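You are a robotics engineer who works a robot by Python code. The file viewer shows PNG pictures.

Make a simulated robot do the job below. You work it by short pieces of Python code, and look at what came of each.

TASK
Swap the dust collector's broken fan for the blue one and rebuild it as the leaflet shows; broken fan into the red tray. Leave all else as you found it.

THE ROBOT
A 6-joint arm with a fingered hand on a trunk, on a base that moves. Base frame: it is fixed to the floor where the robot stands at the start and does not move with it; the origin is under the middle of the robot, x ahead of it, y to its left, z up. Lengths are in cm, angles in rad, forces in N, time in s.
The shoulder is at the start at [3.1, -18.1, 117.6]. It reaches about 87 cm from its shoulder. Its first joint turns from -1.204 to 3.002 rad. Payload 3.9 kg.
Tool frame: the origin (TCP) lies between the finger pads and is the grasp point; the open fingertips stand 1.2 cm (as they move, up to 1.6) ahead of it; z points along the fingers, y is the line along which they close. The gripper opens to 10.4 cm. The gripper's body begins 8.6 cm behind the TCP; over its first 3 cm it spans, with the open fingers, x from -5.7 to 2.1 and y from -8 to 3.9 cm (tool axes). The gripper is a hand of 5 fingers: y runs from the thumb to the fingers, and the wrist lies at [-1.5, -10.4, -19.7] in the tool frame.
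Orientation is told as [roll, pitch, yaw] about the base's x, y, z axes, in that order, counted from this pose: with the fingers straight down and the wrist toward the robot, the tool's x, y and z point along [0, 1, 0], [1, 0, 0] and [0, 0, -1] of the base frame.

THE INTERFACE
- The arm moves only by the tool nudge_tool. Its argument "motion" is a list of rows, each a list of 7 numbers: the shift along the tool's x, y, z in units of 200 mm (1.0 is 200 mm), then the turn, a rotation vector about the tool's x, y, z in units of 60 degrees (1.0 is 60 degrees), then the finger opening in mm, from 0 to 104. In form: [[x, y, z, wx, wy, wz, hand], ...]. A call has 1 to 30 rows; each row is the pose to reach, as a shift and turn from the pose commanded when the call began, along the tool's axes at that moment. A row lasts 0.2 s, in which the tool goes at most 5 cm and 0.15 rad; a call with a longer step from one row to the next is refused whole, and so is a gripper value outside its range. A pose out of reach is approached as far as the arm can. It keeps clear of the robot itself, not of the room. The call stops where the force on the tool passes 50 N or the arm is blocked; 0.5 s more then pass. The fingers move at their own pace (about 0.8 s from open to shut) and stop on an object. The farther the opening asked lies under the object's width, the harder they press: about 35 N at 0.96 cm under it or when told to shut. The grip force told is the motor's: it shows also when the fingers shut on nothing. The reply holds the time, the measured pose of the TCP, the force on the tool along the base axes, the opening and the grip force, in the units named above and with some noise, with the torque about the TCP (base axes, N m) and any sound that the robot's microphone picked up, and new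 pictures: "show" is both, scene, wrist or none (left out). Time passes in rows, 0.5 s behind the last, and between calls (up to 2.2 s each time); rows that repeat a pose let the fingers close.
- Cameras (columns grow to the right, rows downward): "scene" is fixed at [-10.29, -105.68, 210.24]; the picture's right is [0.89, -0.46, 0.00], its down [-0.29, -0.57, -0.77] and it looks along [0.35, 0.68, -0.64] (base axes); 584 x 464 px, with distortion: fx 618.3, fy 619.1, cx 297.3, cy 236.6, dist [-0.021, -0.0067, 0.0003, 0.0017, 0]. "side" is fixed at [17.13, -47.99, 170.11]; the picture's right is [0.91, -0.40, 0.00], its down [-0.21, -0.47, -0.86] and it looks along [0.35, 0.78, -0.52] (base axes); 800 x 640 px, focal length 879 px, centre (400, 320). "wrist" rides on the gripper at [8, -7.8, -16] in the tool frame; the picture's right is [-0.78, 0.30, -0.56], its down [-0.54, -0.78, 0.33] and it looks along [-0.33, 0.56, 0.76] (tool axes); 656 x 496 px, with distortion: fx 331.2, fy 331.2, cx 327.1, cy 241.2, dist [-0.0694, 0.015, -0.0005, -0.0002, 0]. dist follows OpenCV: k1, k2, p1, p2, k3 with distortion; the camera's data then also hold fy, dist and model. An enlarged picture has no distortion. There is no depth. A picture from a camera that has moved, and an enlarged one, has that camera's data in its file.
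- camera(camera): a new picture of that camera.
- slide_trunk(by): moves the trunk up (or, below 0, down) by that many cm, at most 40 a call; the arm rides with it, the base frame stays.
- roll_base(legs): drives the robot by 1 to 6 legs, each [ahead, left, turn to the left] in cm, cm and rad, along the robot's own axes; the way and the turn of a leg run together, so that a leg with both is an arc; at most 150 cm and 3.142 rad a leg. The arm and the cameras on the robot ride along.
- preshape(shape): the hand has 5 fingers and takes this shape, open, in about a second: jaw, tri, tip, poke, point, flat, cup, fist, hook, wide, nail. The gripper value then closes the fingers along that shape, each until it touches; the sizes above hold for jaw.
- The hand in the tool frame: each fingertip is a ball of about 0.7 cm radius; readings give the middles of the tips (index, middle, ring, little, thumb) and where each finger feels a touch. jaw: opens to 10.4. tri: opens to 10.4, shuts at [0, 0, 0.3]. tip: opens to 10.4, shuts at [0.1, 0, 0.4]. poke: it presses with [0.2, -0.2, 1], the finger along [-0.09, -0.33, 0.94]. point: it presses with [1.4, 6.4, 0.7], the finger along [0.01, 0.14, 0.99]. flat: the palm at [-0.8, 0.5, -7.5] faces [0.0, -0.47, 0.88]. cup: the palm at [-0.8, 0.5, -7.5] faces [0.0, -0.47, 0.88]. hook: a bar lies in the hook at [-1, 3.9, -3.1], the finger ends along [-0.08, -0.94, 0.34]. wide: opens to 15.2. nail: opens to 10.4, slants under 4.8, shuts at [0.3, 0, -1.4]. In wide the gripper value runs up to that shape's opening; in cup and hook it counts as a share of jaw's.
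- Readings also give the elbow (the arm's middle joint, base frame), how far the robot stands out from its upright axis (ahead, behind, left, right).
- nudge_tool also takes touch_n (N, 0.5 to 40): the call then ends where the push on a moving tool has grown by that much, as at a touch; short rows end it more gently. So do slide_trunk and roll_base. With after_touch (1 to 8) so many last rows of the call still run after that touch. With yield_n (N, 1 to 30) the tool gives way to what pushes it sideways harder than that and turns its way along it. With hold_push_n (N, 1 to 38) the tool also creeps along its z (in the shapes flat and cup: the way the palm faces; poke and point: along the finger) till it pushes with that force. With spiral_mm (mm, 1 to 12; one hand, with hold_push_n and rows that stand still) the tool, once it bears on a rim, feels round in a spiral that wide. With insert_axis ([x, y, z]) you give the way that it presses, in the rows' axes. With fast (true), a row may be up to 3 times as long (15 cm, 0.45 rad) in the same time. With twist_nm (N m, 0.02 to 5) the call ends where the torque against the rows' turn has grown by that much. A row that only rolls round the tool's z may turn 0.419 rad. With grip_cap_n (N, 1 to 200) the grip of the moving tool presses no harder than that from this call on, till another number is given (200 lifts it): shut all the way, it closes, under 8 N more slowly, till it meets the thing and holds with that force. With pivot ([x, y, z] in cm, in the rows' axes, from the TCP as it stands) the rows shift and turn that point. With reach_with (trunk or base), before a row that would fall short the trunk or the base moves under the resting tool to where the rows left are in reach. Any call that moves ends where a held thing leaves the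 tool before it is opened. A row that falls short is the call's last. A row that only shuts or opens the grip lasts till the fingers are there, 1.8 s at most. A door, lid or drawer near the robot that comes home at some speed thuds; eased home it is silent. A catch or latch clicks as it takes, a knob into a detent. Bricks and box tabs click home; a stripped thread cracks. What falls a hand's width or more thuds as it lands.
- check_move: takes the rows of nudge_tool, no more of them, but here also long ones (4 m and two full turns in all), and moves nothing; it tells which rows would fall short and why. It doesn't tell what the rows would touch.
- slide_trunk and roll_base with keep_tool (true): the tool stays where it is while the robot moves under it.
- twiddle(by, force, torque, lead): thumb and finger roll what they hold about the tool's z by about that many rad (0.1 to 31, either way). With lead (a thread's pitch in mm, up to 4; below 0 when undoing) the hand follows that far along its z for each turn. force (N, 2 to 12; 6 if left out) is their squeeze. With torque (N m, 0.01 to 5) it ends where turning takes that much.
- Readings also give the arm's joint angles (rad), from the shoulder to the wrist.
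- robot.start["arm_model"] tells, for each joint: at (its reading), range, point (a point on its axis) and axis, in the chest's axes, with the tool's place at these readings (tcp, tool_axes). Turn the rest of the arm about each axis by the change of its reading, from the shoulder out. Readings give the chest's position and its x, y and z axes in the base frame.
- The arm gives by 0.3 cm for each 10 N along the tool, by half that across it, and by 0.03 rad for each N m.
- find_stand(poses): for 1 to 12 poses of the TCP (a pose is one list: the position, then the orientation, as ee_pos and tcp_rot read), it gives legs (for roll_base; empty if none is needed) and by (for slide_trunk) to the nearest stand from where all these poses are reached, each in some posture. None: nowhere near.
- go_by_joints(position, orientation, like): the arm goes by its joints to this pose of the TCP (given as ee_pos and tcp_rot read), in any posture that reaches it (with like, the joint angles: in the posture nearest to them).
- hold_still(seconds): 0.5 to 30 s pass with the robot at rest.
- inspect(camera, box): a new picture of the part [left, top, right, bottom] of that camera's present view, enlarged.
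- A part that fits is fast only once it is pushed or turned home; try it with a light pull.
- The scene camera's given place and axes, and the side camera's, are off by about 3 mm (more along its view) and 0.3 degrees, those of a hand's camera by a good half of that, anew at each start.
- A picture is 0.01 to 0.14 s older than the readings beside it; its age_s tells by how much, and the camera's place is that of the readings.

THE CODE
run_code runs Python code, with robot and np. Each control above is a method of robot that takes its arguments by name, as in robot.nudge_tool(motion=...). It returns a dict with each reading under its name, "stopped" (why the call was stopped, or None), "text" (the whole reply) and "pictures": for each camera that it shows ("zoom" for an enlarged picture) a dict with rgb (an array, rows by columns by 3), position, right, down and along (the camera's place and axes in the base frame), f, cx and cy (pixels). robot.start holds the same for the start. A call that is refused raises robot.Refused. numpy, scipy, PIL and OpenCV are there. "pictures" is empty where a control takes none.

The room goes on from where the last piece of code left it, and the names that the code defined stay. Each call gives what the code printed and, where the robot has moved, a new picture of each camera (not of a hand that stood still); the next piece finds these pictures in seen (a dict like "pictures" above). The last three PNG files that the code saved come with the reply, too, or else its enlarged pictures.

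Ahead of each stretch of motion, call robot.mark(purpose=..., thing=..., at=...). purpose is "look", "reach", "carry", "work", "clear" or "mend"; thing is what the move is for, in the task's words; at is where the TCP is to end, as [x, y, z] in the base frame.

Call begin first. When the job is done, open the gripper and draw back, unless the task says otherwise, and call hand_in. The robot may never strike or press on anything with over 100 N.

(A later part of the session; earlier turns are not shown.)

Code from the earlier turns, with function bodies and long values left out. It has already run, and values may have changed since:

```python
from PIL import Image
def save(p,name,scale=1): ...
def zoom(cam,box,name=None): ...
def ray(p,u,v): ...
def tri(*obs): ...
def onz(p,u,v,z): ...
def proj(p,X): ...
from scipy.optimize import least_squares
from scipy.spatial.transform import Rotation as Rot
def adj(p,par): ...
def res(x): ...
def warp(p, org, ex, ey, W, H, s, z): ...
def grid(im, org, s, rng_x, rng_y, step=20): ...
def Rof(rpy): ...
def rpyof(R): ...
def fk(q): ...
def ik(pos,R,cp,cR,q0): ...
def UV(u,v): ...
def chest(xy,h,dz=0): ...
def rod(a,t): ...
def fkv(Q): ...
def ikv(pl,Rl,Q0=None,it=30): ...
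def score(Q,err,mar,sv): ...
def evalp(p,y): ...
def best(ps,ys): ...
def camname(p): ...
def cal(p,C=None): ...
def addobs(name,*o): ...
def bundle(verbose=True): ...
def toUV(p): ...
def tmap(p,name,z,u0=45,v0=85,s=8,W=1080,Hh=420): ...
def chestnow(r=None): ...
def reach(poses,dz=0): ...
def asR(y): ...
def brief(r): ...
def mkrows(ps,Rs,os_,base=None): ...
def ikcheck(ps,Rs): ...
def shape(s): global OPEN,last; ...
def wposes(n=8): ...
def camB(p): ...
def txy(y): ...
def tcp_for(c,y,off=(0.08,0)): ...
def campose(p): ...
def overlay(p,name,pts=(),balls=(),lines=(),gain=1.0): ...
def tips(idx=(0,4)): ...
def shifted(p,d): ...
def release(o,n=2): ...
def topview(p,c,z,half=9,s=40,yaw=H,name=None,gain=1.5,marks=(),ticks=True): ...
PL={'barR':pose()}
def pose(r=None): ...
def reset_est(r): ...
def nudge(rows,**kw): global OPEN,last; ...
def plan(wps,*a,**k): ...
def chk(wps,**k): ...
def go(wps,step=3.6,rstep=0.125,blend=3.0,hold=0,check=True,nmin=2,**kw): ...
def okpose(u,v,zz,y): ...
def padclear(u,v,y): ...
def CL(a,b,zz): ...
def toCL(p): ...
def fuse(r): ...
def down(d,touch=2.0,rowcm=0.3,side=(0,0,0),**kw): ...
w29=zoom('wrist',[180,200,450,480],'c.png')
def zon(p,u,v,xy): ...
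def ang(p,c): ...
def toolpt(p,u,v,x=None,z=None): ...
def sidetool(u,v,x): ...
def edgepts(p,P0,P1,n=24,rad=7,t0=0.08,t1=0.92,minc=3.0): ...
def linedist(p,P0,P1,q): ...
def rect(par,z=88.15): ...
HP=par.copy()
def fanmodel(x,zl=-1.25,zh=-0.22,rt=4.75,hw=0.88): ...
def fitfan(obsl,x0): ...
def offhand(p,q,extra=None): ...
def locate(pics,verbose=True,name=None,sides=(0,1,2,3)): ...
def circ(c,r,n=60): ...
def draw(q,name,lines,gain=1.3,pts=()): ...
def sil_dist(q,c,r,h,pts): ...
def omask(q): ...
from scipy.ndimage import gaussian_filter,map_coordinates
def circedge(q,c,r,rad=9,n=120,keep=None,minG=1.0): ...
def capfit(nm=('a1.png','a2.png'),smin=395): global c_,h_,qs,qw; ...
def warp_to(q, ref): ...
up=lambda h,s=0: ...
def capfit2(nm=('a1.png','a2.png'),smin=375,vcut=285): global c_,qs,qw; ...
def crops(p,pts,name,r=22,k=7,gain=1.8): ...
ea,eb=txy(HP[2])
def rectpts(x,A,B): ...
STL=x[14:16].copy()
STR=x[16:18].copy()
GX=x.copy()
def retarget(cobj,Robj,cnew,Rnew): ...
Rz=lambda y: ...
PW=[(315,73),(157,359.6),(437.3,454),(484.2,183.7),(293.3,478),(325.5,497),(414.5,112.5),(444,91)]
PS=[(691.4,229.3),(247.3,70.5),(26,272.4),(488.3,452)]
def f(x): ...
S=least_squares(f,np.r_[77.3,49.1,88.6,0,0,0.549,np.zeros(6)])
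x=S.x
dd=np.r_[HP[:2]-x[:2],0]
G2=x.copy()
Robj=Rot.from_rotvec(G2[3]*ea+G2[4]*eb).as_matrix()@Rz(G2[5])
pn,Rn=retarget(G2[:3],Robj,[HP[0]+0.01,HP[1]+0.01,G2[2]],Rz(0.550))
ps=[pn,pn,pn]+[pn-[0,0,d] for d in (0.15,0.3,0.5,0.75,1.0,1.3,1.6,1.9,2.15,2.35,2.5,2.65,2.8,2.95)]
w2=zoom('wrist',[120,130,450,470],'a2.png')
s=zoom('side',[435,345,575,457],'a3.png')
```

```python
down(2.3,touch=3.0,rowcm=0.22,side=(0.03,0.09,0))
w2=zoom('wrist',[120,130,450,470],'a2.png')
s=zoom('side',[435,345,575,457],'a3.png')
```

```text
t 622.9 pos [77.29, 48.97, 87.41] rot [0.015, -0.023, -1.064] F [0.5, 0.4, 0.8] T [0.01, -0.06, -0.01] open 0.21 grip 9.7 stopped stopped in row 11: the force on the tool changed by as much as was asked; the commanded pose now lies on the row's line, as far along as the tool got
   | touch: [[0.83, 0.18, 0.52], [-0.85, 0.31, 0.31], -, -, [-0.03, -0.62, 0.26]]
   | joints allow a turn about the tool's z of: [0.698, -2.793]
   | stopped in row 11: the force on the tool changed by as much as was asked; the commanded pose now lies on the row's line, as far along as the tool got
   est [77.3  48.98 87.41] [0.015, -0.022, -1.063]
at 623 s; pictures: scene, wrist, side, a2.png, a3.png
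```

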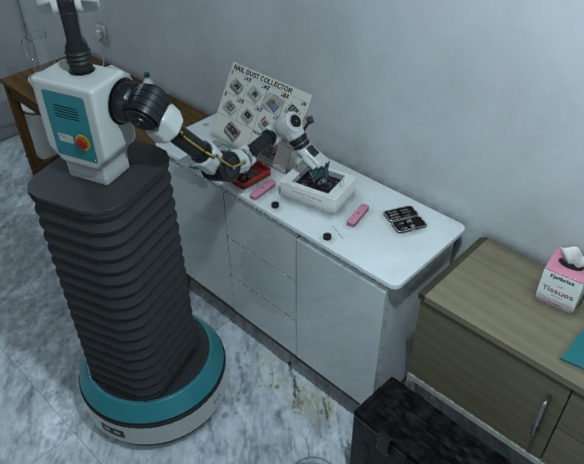

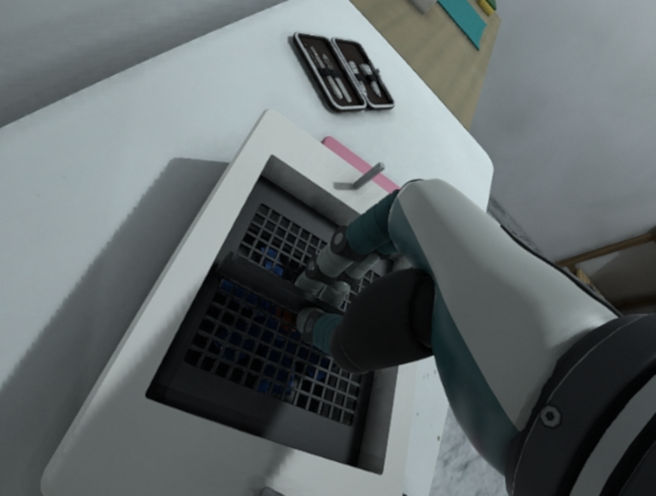

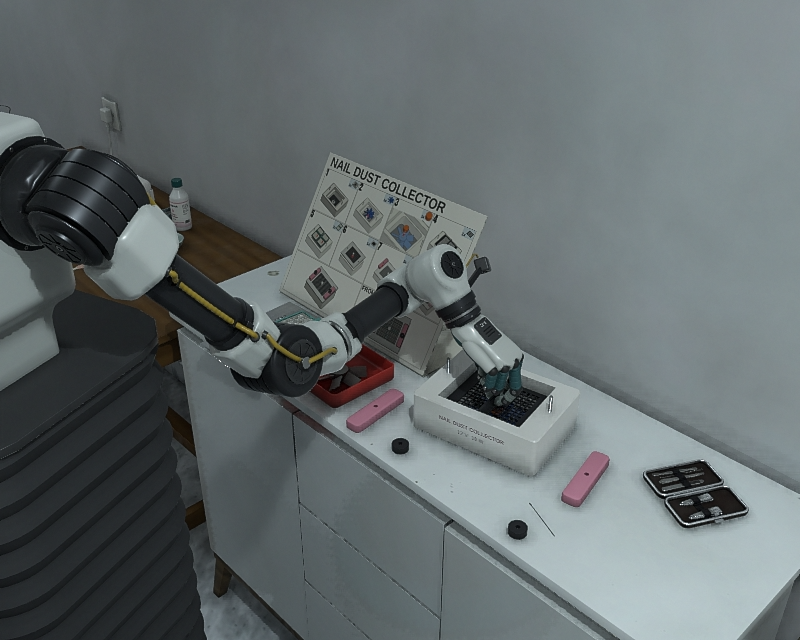

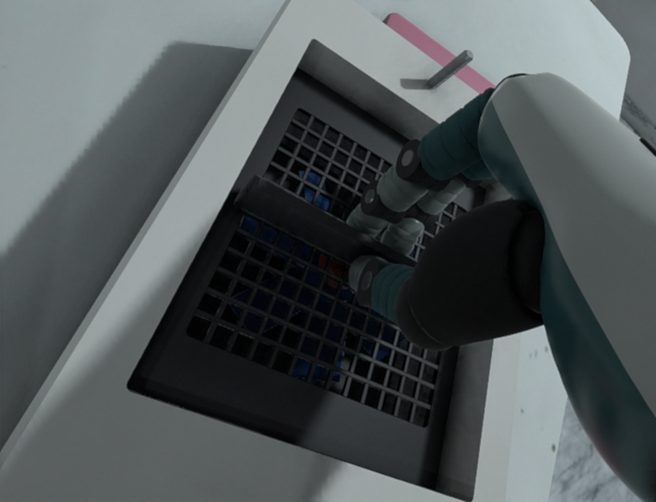

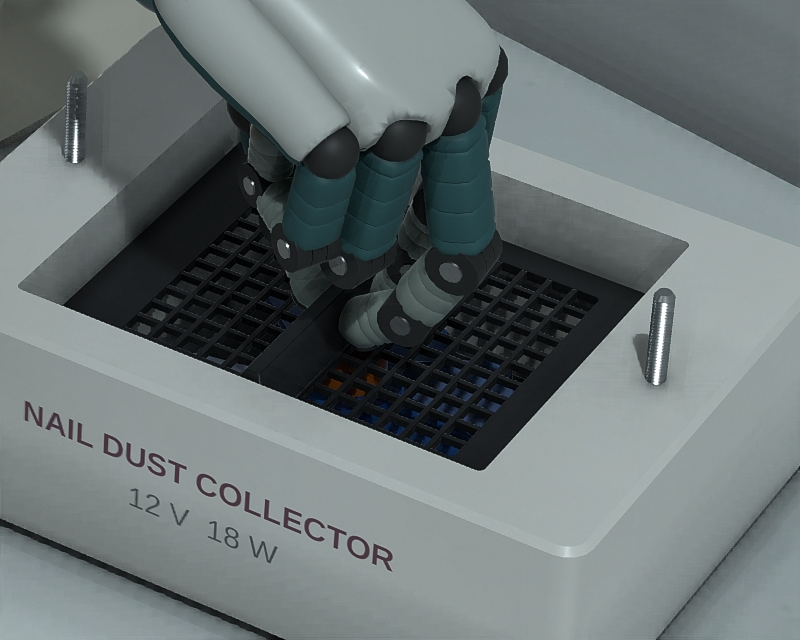

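```python
robot.mark(purpose='clear',thing='black guard',at=[77.3,49.0,92.5])
p0,Rc=pose()
nudge(mkrows([p0],[Rc],[24]))
print(toUV(p0),toUV(PL['padR'][0]),toUV(PL['padL'][0]))
U3=lambda u,v,z:np.r_[UV(u,v)[:2],z]
pr=PL['padR'][0]
robot.mark(purpose='reach',thing='green filter pad',at=[float(pr[0]),float(pr[1]),83.5])
wps=[(p0+[0,0,2.5],-1.06,24),(CL(0.5,-0.5,93.2),-0.7,24),(CL(6,-3,94.2),0.2,24),(U3(11.5,20,94.2),0.95,24),(U3(9.5,38,91.5),1.65,24),(np.r_[pr[:2],89.0],1.895,24),(np.r_[pr[:2],86.6],1.895,24)]
ps,Rs,os_=plan(wps,4.2,0.135,3.0,2);print(len(ps))
print(chk(wps,step=4.2,rstep=0.135,blend=3.0)['text'] if len(ps)<=30 else 'long')
```

```text
t 624.4 pos [77.27, 48.95, 87.37] rot [0.015, -0.023, -1.064] F [-0.2, 0.5, 1.3] T [0.01, 0.01, -0.04] open 2.41 grip 0.0 stopped None
   | mean force: [0.06, -0.06, 0.58]
   | joints allow a turn about the tool's z of: [0.698, -2.793]
   est [77.3  48.98 87.41] [0.015, -0.022, -1.063]
[18.52  6.84] [13.42 49.97] [ 3.67 49.46]
26
every row is in reach
fingertips at the last pose, as now bent (base frame): [[57.0, 89.6, 86.3], [58.6, 90.1, 86.3], [61.0, 88.2, 92.3], [62.1, 88.4, 93.0], [59.1, 86.2, 86.4]]
at 624 s; pictures: scene, wrist, side
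```

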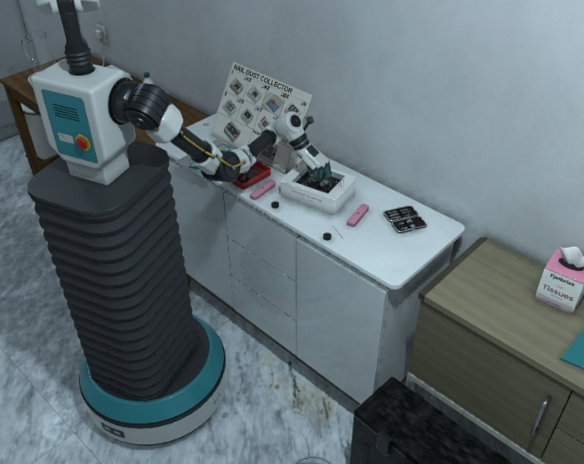

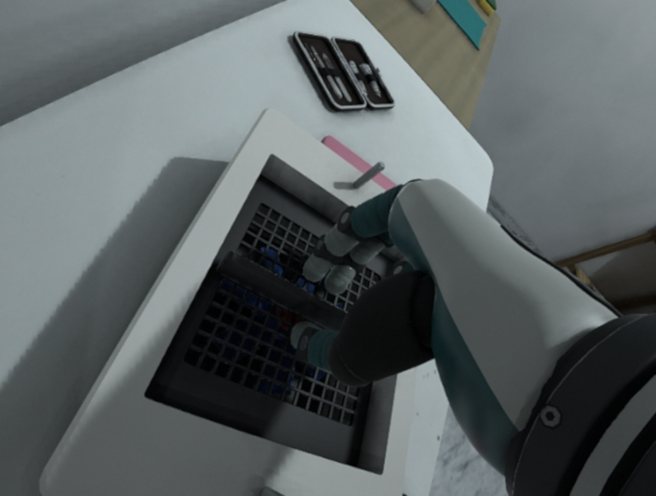

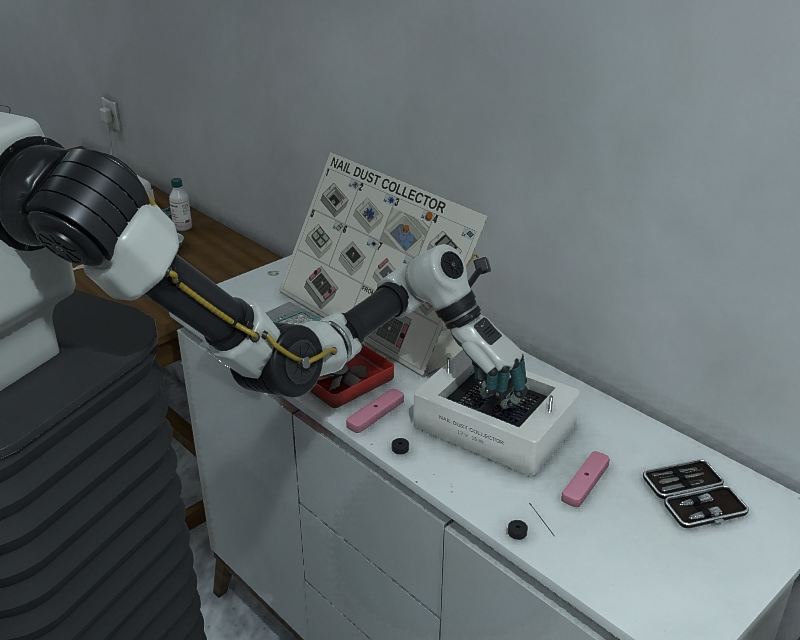

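```python
go(wps,step=4.2,rstep=0.135,blend=3.0)
w2=zoom('wrist',[150,150,480,490],'a2.png')
s=zoom('side',[200,280,380,424],'a3.png')
Image.fromarray(np.asarray(w29['rgb']).astype(np.uint8)).save('a1.png')
```

```text
t 630.0 pos [58.55, 88.16, 86.69] rot [0.0, -0.004, 1.893] F [-0.6, 0.1, 0.0] T [-0.01, 0.0, 0.01] open 2.41 grip 0.0 stopped None
   | joints allow a turn about the tool's z of: [0.524, -0.349]
   est [58.55 88.16 86.69] [-0.0, -0.004, 1.893]
at 630 s; pictures: scene, wrist, side, a2.png, a3.png, a1.png
```

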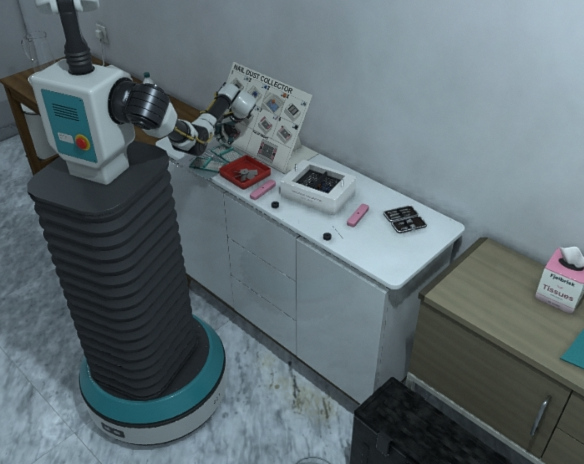

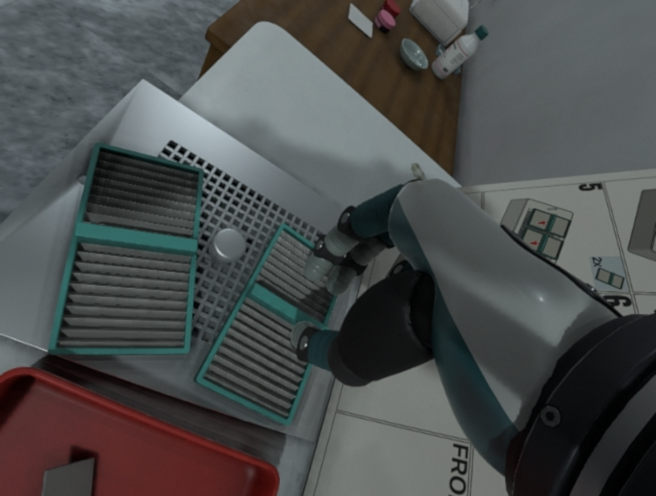

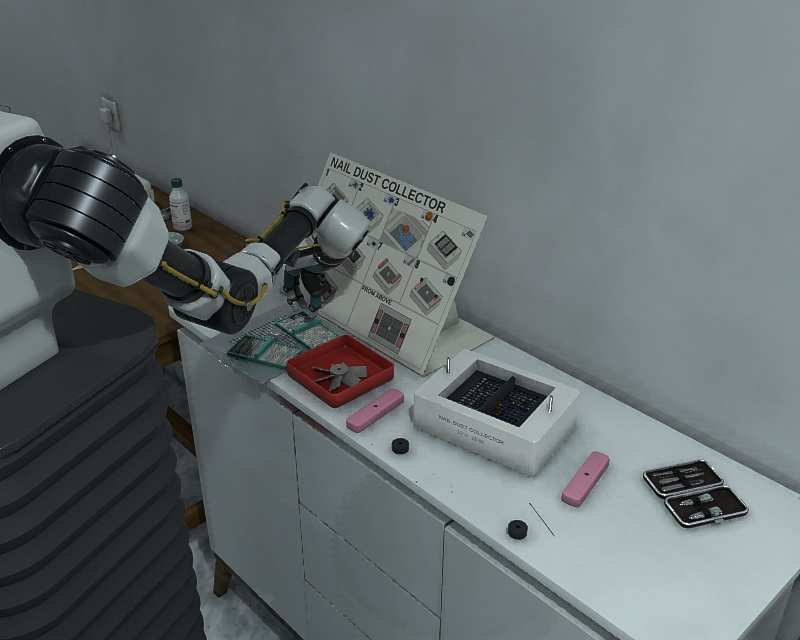

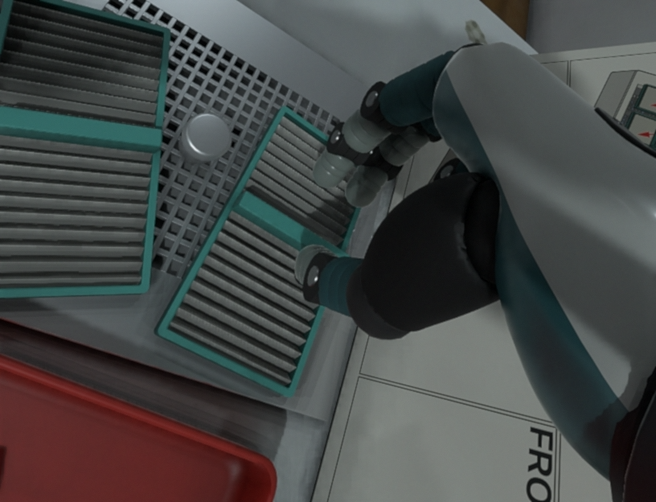

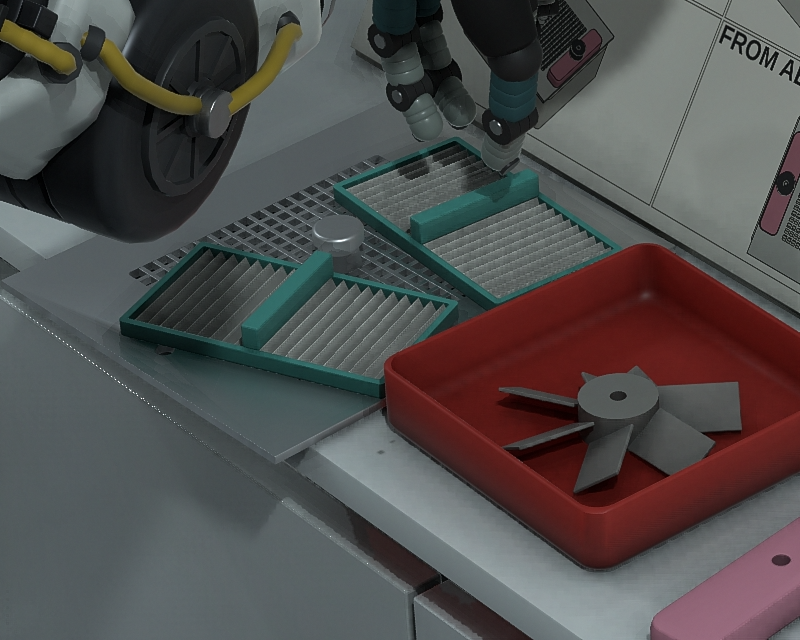

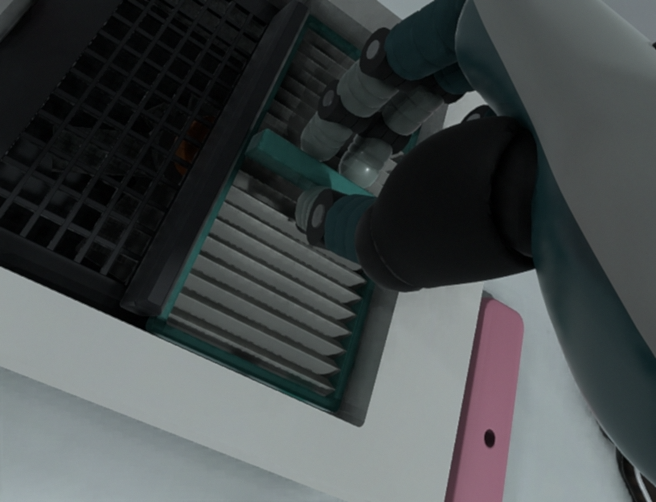

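```python
q=cal(w2);qs=cal(s)
for a,b in [((285,106),(335,185)),((157,332),(497,306)),((169,28),(203,243)),((150,292),(458,300))]:
    print(tri((q,*a),(qs,*b)))
zp=82.3
A_=[onz(q,*uv,zp) for uv in [(285,106),(157,332),(290,396)]]
cR=(A_[0]+A_[2])/2;print(cR,np.linalg.norm(A_[0]-A_[1]),np.linalg.norm(A_[2]-A_[1]),np.arctan2(*(A_[0]-A_[1])[1::-1]))
B_=[onz(qs,*uv,zp) for uv in [(203,243),(458,300),(383,385),(121,319)]]
cLp=np.mean(B_,0);print(cLp,np.linalg.norm(B_[0]-B_[1]),np.linalg.norm(B_[0]-B_[3]),np.arctan2(*(B_[0]-B_[1])[1::-1]),np.arctan2(*(B_[3]-B_[2])[1::-1]))
wk=zoom('wrist',[170,190,290,300]);sk=zoom('side',[255,315,300,351])
save(wk,'a1.png');save(sk,'a2.png')
```

```text
(array([53.81, 93.11, 82.42]), [0.01, 0.01])
(array([57.15, 81.52, 82.2 ]), [0.02, 0.02])
(array([47.34, 90.93, 82.39]), [0.03, 0.03])
(array([55.78, 82.3 , 82.4 ]), [0.02, 0.02])
[58.52 88.26 82.3 ] 12.145750482815405 6.399347653575961 1.8461980532999744
[49.26 84.49 82.3 ] 12.016651444877503 6.33299011686593 2.346884819420715 2.32038287293758
at 630 s; pictures: a1.png, a2.png
```

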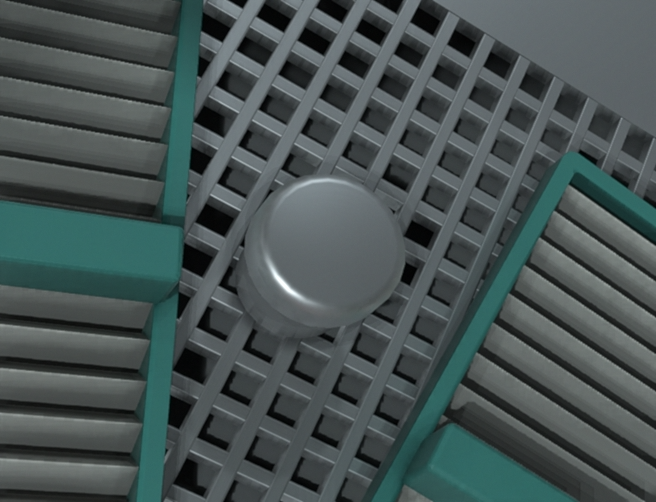

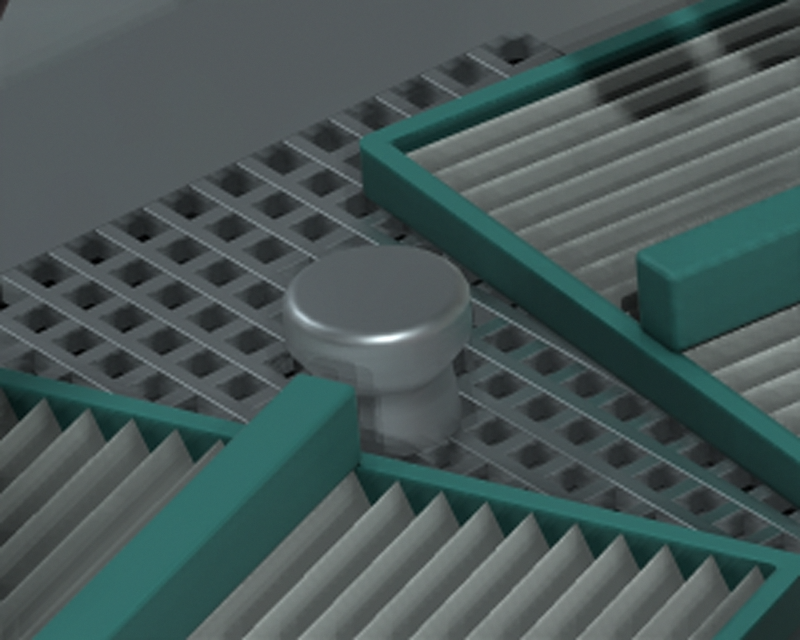

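```python
KN=tri((cal(wk),333,246),(cal(sk),378,291));print('knob top',KN)
ax,ay=txy(1.87)
g=np.r_[cR[:2],0]+0.15*ay
go([(g+[0,0,85.2],1.87,24),(g+[0,0,84.2],1.87,24)],step=0.9)
down(pose()[0][2]-83.45,touch=1.5,rowcm=0.2)
p0,Rc=pose()
nudge(mkrows([p0]*3,[Rc]*3,[0,0,0]),grip_cap_n=8)
w2=zoom('wrist',[180,200,450,480],'a2.png')
```

```text
knob top (array([52.55, 88.2 , 83.37]), [0.02, 0.02])
t 631.5 pos [58.43, 88.26, 84.14] rot [-0.005, 0.001, 1.873] F [-0.2, -0.6, 0.0] T [-0.02, 0.01, 0.02] open 2.41 grip 0.0 stopped None
   | joints allow a turn about the tool's z of: [0.524, -0.349]
   est [58.44 88.3  84.16] [-0.003, 0.001, 1.872]
t 632.6 pos [58.32, 88.3, 83.67] rot [-0.006, 0.002, 1.873] F [-1.0, 0.1, -0.2] T [-0.03, -0.01, 0.0] open 2.41 grip 0.2 stopped None
   | joints allow a turn about the tool's z of: [0.524, -0.349]
   est [58.36 88.3  83.6 ] [-0.005, 0.001, 1.872]
t 634.3 pos [58.25, 88.09, 83.46] rot [-0.006, 0.002, 1.873] F [0.0, 0.4, 0.7] T [0.02, 0.0, -0.02] open 0.35 grip 7.9 stopped None
   | mean force: [-0.02, 0.28, 0.39]
   | touch: [[0.87, 0.41, 0.43], [-0.9, 0.31, 0.26], -, -, [0.0, -0.45, 0.27]]
   | joints allow a turn about the tool's z of: [0.524, -0.349]
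   est [58.36 88.3  83.6 ] [-0.005, 0.001, 1.872]
at 634 s; pictures: scene, wrist, side, a2.png
```

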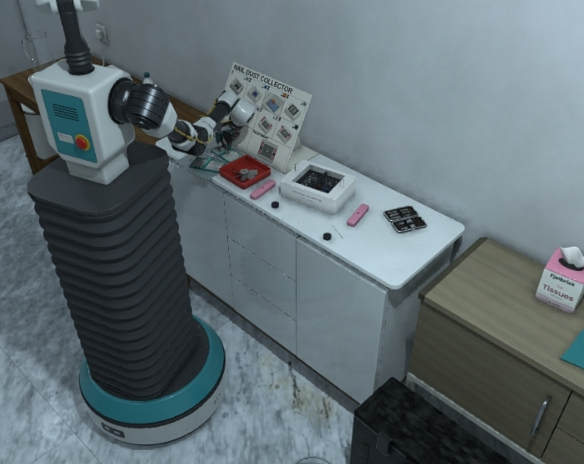

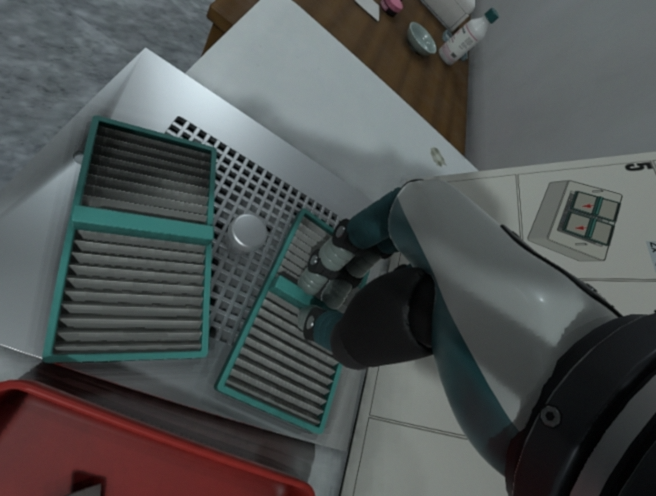

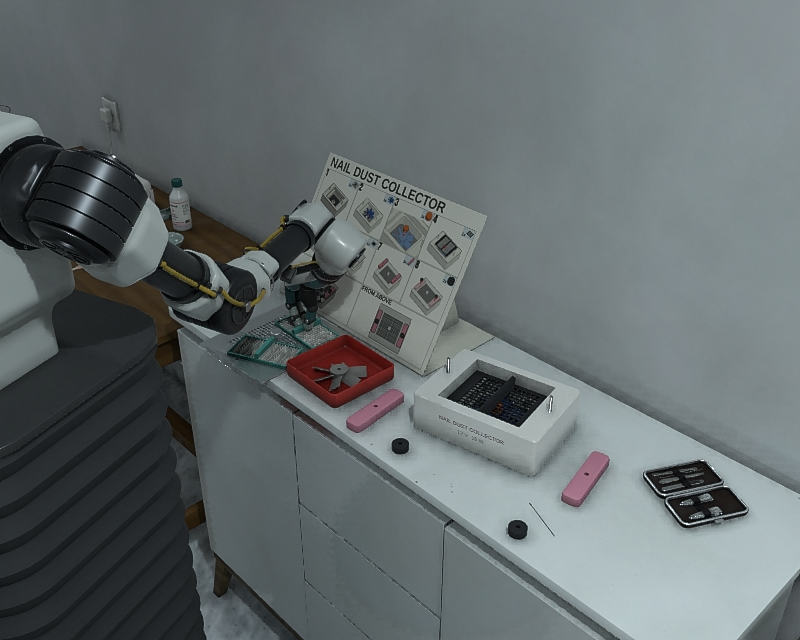

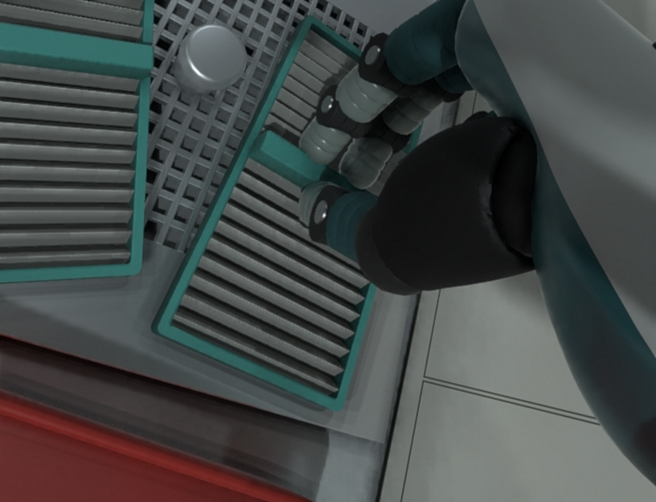

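```python
z5=zoom('wrist',[515,160,656,275])
a=np.asarray(z5['rgb']).astype(float);a=(255*(a/255)**(1/1.5)).astype(np.uint8)
Image.fromarray(np.rot90(a,1)).save('a1.png')
```

```text
at 634 s; pictures: a1.png
```

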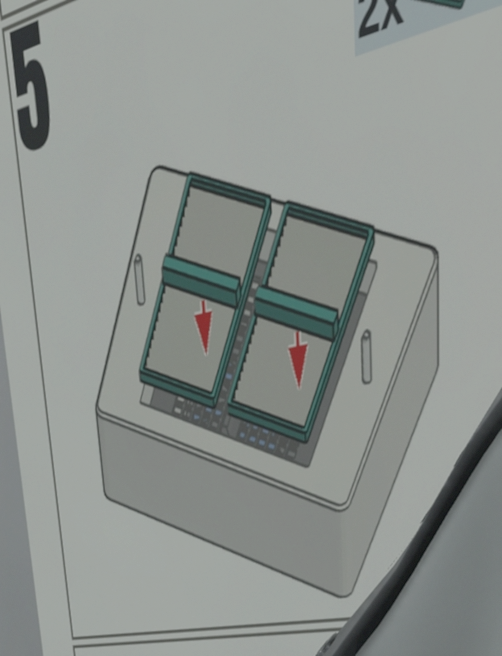

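```python
HC=np.array([HP[0],HP[1],0.]);HL=lambda a,b,z:HC+a*ea+b*eb+[0,0,z]
tR=HL(-3.8,0.1,88.05)
robot.mark(purpose='carry',thing='green filter pad',at=[float(v) for v in tR])
p0,Rc=pose();yp=0.549+0.015
wps=[(p0+[0,0,3.5],1.872,None),(U3(12,42,91.0),1.7,None),(U3(12,22,94.8),1.0,None),(HL(-2.5,-0.5,94.8),yp,None),(HL(-3.8,0.1,93.0),yp,None),(HL(-3.8,0.1,90.8),yp,None)]
go(wps,step=3.3,rstep=0.12,blend=3.0,hold=1)
w2=zoom('wrist',[110,110,450,470],'a2.png');xc=locate([w2],sides=(0,1,3),name='a1.png')
s=zoom('side',[435,345,575,457],'a3.png')
```

```text
t 638.6 pos [79.16, 45.95, 90.67] rot [0.006, -0.001, 0.567] F [-0.4, -0.3, 0.2] T [-0.01, -0.01, 0.02] open 0.35 grip 7.5 stopped None
   | touch: [[0.84, 0.42, 0.39], [-0.88, 0.36, 0.36], -, -, [0.09, -0.47, 0.32]]
   | joints allow a turn about the tool's z of: [2.269, -1.047]
   est [79.17 45.95 90.68] [0.005, -0.001, 0.567]
corr [-0.   0.2 -0.4] [-0.04 -0.03  0.09] [[40, 40, 0, 25]] med res 0.28
at 639 s; pictures: scene, wrist, side, a2.png, a1.png, a3.png
```

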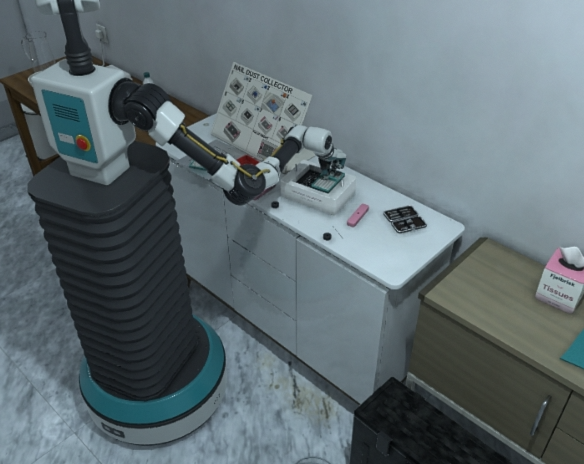

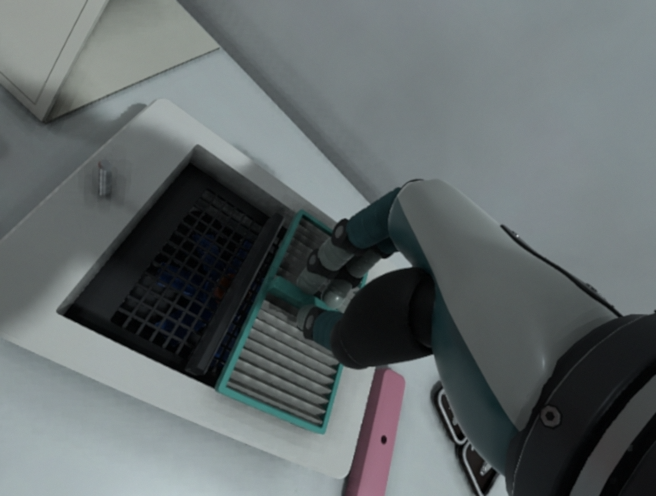

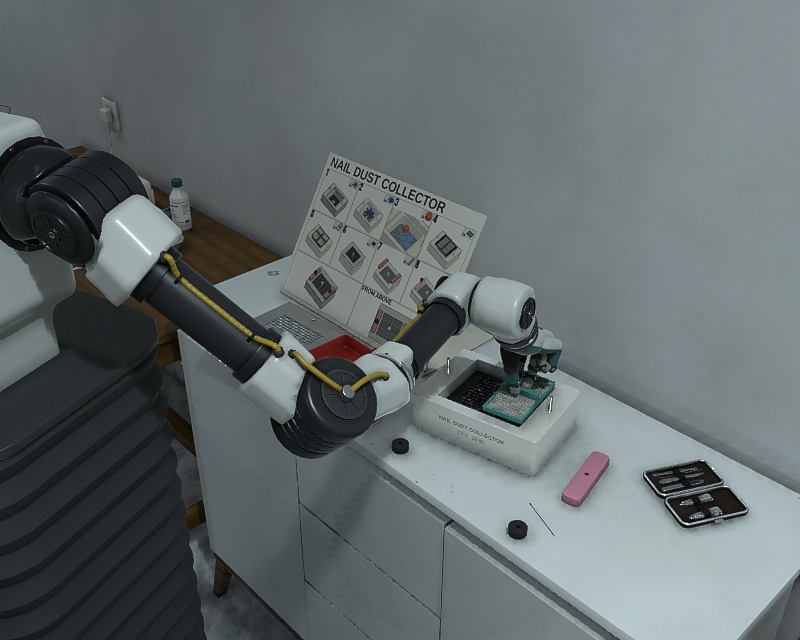

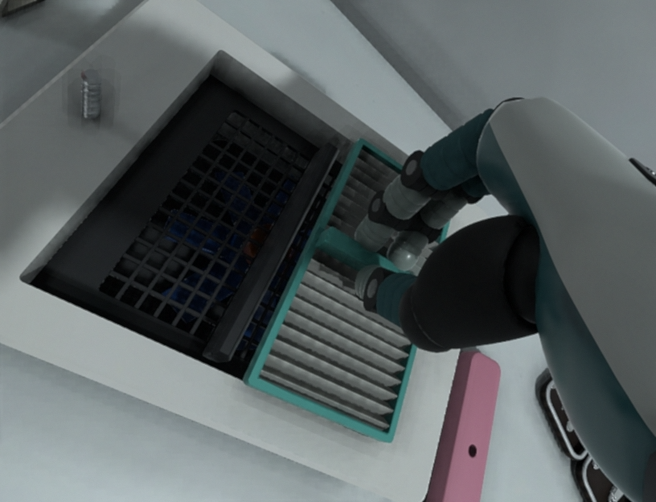

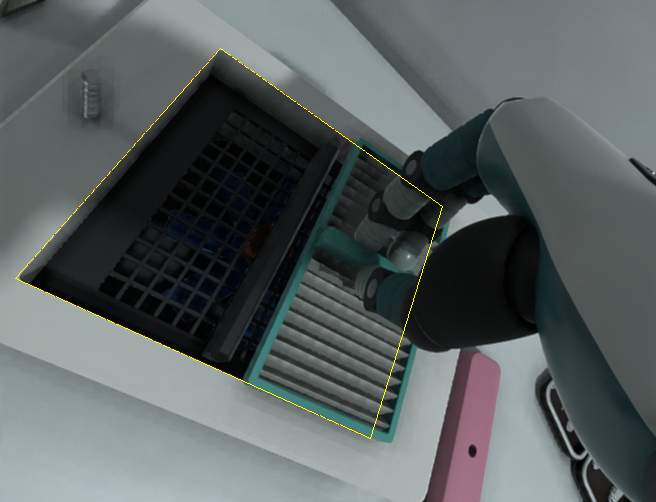

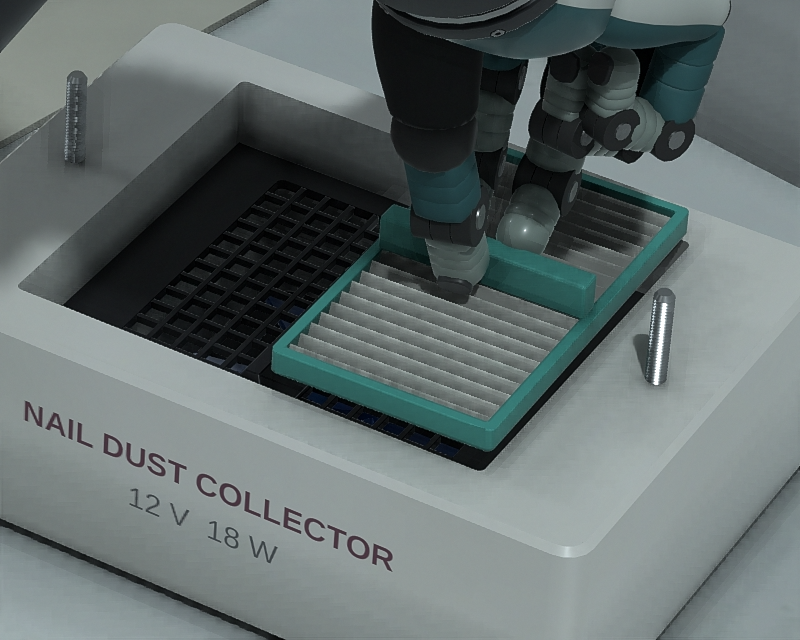

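```python
def boxc(x,A,B,dz=0):
    Rr=Rot.from_rotvec(x[3]*ea+x[4]*eb).as_matrix();a,b=txy(x[5])
    return [x[:3]+Rr@(i*A*a+j*B*b-np.array([0,0,dz])) for i,j in((-1,1),(1,1),(1,-1),(-1,-1))]
# edges: 0 back,1 left,2 front,3 right
def gedge(q,P0,P1,cen,ts,rad,chan):
    a=chan(np.asarray(q['rgb']).astype(float));a=gaussian_filter(a,0.8);out=[]
    p0,p1=proj(q,P0),proj(q,P1);t=(p1-p0)/np.linalg.norm(p1-p0);nn=np.array([t[1],-t[0]])
    if nn@((p0+p1)/2-proj(q,cen))<0: nn=-nn
    for tt in ts:
        c=proj(q,P0+(P1-P0)*tt);ss=np.arange(-rad,rad+.01,.25);xy=c+ss[:,None]*nn
        if xy.min()<0 or xy[:,0].max()>a.shape[1]-1 or xy[:,1].max()>a.shape[0]-1: continue
        v=map_coordinates(a,[xy[:,1],xy[:,0]],order=1);g_=-np.gradient(v)*4;k=np.argmax(g_)
        if 0<k<len(ss)-1 and g_[k]>2: out.append(xy[k])
    return np.array(out).reshape(-1,2)
green=lambda a:a[...,1]-a[...,0]
def ld(q,P0,P1,pts):
    p0,p1=proj(q,P0),proj(q,P1);t=(p1-p0)/np.linalg.norm(p1-p0);return (pts-p0)@np.array([t[1],-t[0]])
def fitbox(x0,spec,size,chan=green,free=False,names=(),rads=(12,5,3)):
    x=np.r_[x0,size]
    for rad in rads:
        E=[]
        for q,e,bot,t0,t1 in spec:
            Cn=boxc(x,x[6],x[7],x[8]*bot);E.append(gedge(q,Cn[e],Cn[(e+1)%4],x[:3]-[0,0,x[8]*bot],np.linspace(t0,t1,25),rad,chan))
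        def f(y):
            r=[]
            for (q,e,bot,t0,t1),pts in zip(spec,E):
                Cn=boxc(y,y[6],y[7],y[8]*bot);r.append(ld(q,Cn[e],Cn[(e+1)%4],pts))
            return np.r_[np.concatenate(r),(y[6:]-size)/(0.05 if free else 0.002),y[3:5]/0.05]
        S=least_squares(f,x,loss='soft_l1');x=S.x
    d=x[:3]-HC
    print('a,b,z',round(d@ea,3),round(d@eb,3),round(x[2],3),'tilt',x[3:5].round(4).tolist(),'yaw',round(x[5],4),'size',x[6:].round(3).tolist(),'res',np.abs(S.fun).mean().round(2),[len(e) for e in E])
    qq=[]
    for q,*_ in spec:
        if not any(q is k for k in qq): qq.append(q)
    for q,nm in zip(qq,names):
        T_=boxc(x,x[6],x[7]);B_=boxc(x,x[6],x[7],x[8])
        draw(q,nm,[[Cn[i]+(Cn[(i+1)%4]-Cn[i])*t for t in np.linspace(0,1,60)] for Cn in (T_,B_) for i in range(4)])
    return x
qw=adj(cal(w2),xc);qs=cal(s)
for a,b in [((245,380),(273,346)),((392,442),(491,424))]: print(tri((qw,*a),(qs,*b)))
spec=[(qw,1,1,0.05,0.95),(qw,2,1,0.05,0.95),(qw,3,0,0.03,0.3),(qw,0,0,0.55,0.95),(qs,1,0,0.62,0.95),(qs,2,1,0.05,0.95),(qs,3,1,0.05,0.95),(qs,0,0,0.05,0.5)]
PX=fitbox(np.r_[HL(-3.8,0,89.5),0,0,0.549],spec,np.array([3.17,6.05,0.8]),free=True,names=('a1.png','a2.png'))
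```

```text
(array([72.39, 45.16, 89.51]), [0.08, 0.08])
(array([75.88, 39.65, 89.7 ]), [0.02, 0.02])
a,b,z -3.991 -0.116 89.467 tilt [0.0229, -0.0021] yaw 0.5734 size [3.257, 6.129, 0.776] res 0.3 [22, 25, 25, 24, 25, 25, 25, 25]
at 639 s; pictures: a1.png, a2.png
```

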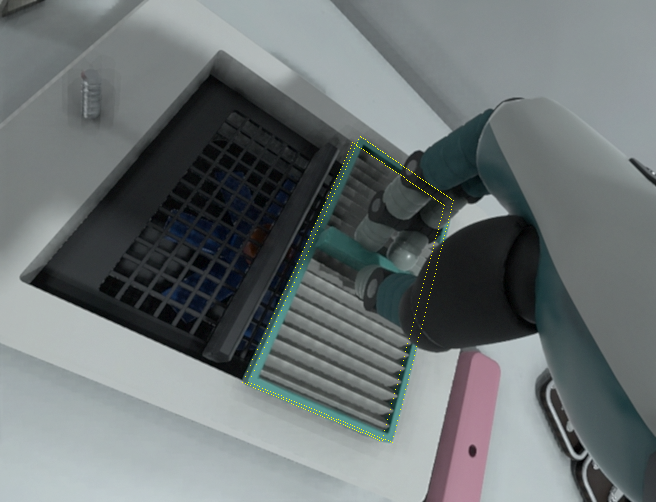

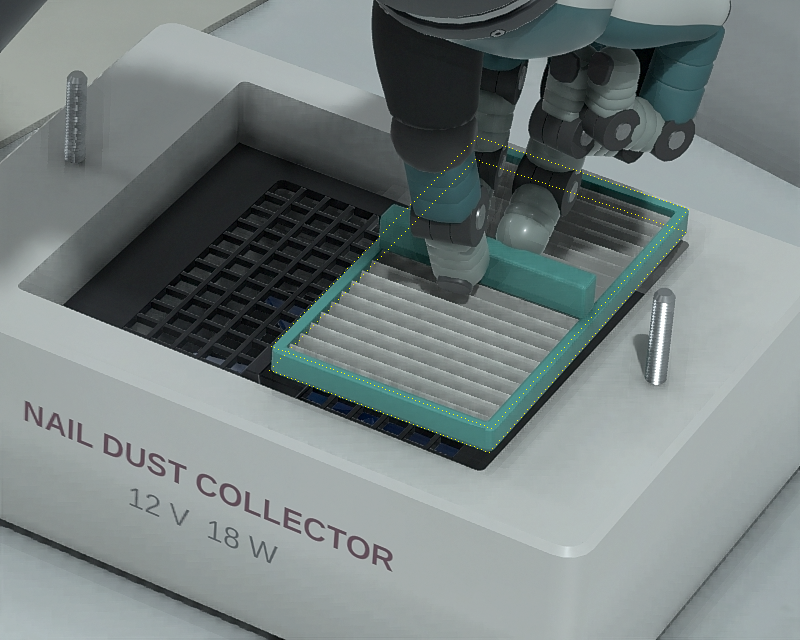

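```python
PSZ=np.array([3.25,6.125,0.79])
def Rbox(x): return Rot.from_rotvec(x[3]*ea+x[4]*eb).as_matrix()@Rz(x[5])
pn,Rn=retarget(PX[:3],Rbox(PX),HL(-3.82,0,89.15),Rz(0.549))
go([(pn,rpyof(Rn),None)],step=0.3,rstep=0.02,hold=1)
def padmeas(x0,sp,sides=(0,1,3)):
    global w2,s,qw,qs
    w2=zoom('wrist',[110,110,450,470]);xc=locate([w2],sides=sides)
    s=zoom('side',[435,345,575,457]);qw=adj(cal(w2),xc);qs=cal(s)
    spec=[((qw if c=='w' else qs),*r) for c,*r in sp]
    return fitbox(x0,spec,PSZ,names=('a1.png','a2.png'))
spR=[('w',1,1,0.05,0.95),('w',2,1,0.05,0.95),('w',3,0,0.03,0.3),('w',0,0,0.55,0.95),('s',1,0,0.62,0.95),('s',2,1,0.05,0.95),('s',3,1,0.05,0.95),('s',0,0,0.05,0.5)]
PX=padmeas(np.r_[HL(-3.82,0,89.15),0,0,0.549],spR)
```

```text
t 639.6 pos [79.35, 45.84, 90.43] rot [0.006, -0.018, 0.546] F [0.3, 0.3, -0.1] T [-0.01, 0.01, -0.01] open 0.35 grip 7.9 stopped None
   | touch: [[0.93, 0.44, 0.38], [-0.89, 0.47, 0.3], -, -, [0.1, -0.51, 0.3]]
   | joints allow a turn about the tool's z of: [2.269, -1.047]
   est [79.29 45.93 90.41] [0.006, -0.02, 0.544]
corr [ 0.4  0.2 -1.9] [0.01 0.09 0.07] [[40, 40, 0, 25]] med res 0.21
a,b,z -3.933 0.093 89.17 tilt [0.0067, -0.0015] yaw 0.5531 size [3.25, 6.125, 0.79] res 0.29 [23, 25, 25, 24, 25, 25, 25, 25]
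at 640 s; pictures: scene, wrist, side, a1.png, a2.png
```

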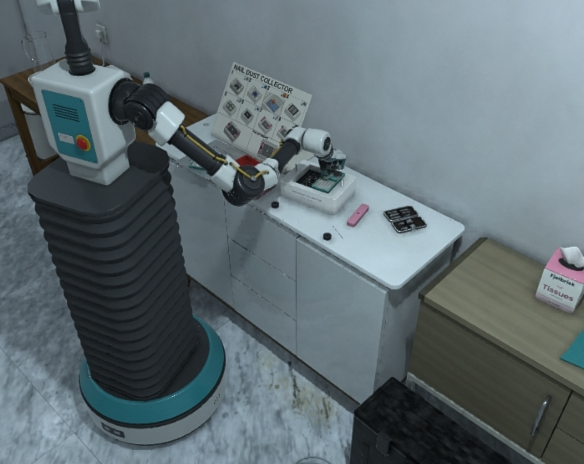

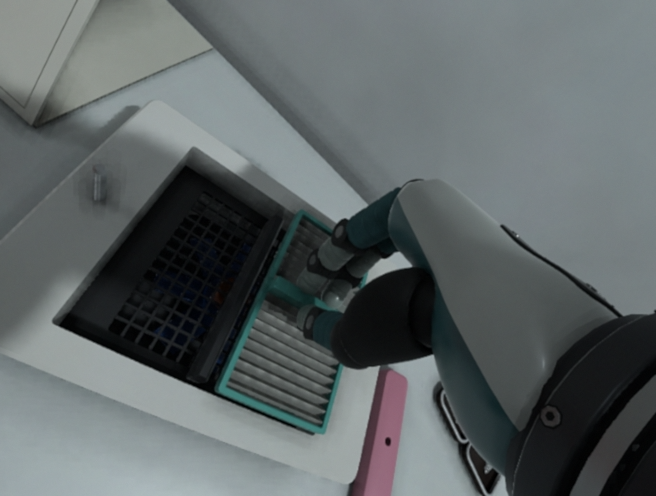

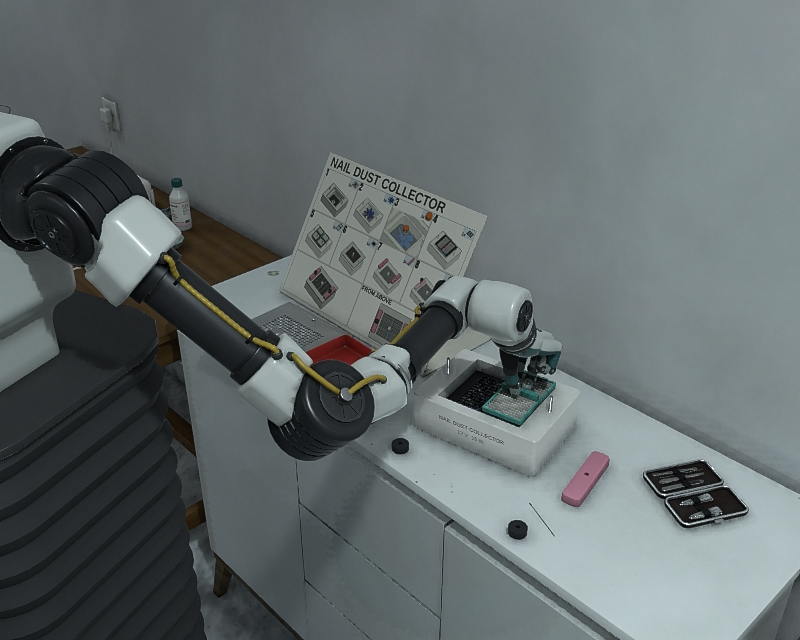

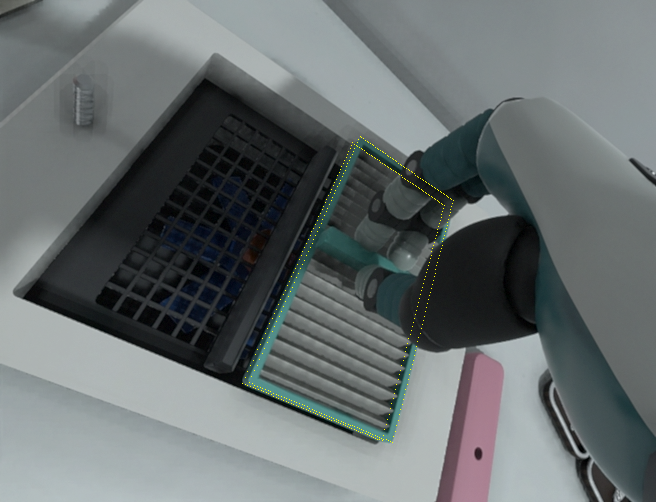

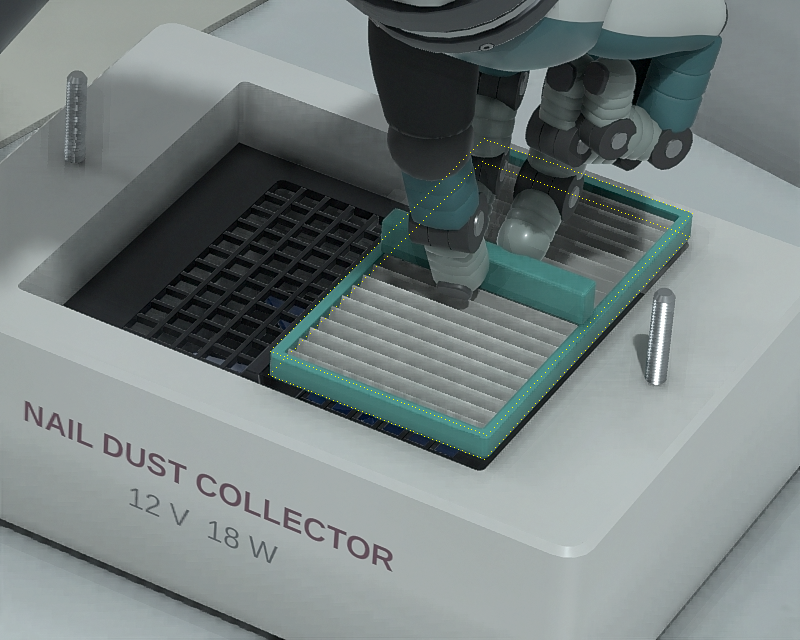

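```python
pn,Rn=retarget(PX[:3],Rbox(PX),HL(-3.83,0.01,PX[2]),Rot.from_rotvec(0.003*ea).as_matrix()@Rz(0.550))
ps=[pn,pn]+[pn-[0,0,d] for d in (0.12,0.25,0.4,0.6,0.85,1.1,1.35,1.6,1.85,2.05,2.2,2.35,2.5,2.65)]
nudge(mkrows(ps,[Rn]*len(ps),[0]*len(ps)),touch_n=2.2)
w2=zoom('wrist',[110,110,450,470],'a2.png')
s=zoom('side',[435,345,575,457],'a3.png')
```

```text
t 643.3 pos [79.37, 46.11, 88.05] rot [0.005, -0.029, 0.538] F [-0.4, -0.2, 1.0] T [0.01, -0.02, 0.02] open 0.25 grip 8.7 stopped stopped in row 16: the force on the tool changed by as much as was asked; the commanded pose now lies on the row's line, as far along as the tool got
   | touch: [[0.96, 0.4, 0.38], [-0.75, 0.43, 0.3], -, -, [0.07, -0.47, 0.28]]
   | joints allow a turn about the tool's z of: [2.269, -1.047]
   | stopped in row 16: the force on the tool changed by as much as was asked; the commanded pose now lies on the row's line, as far along as the tool got
   est [79.31 46.07 88.05] [0.006, -0.027, 0.54]
at 643 s; pictures: scene, wrist, side, a2.png, a3.png
```

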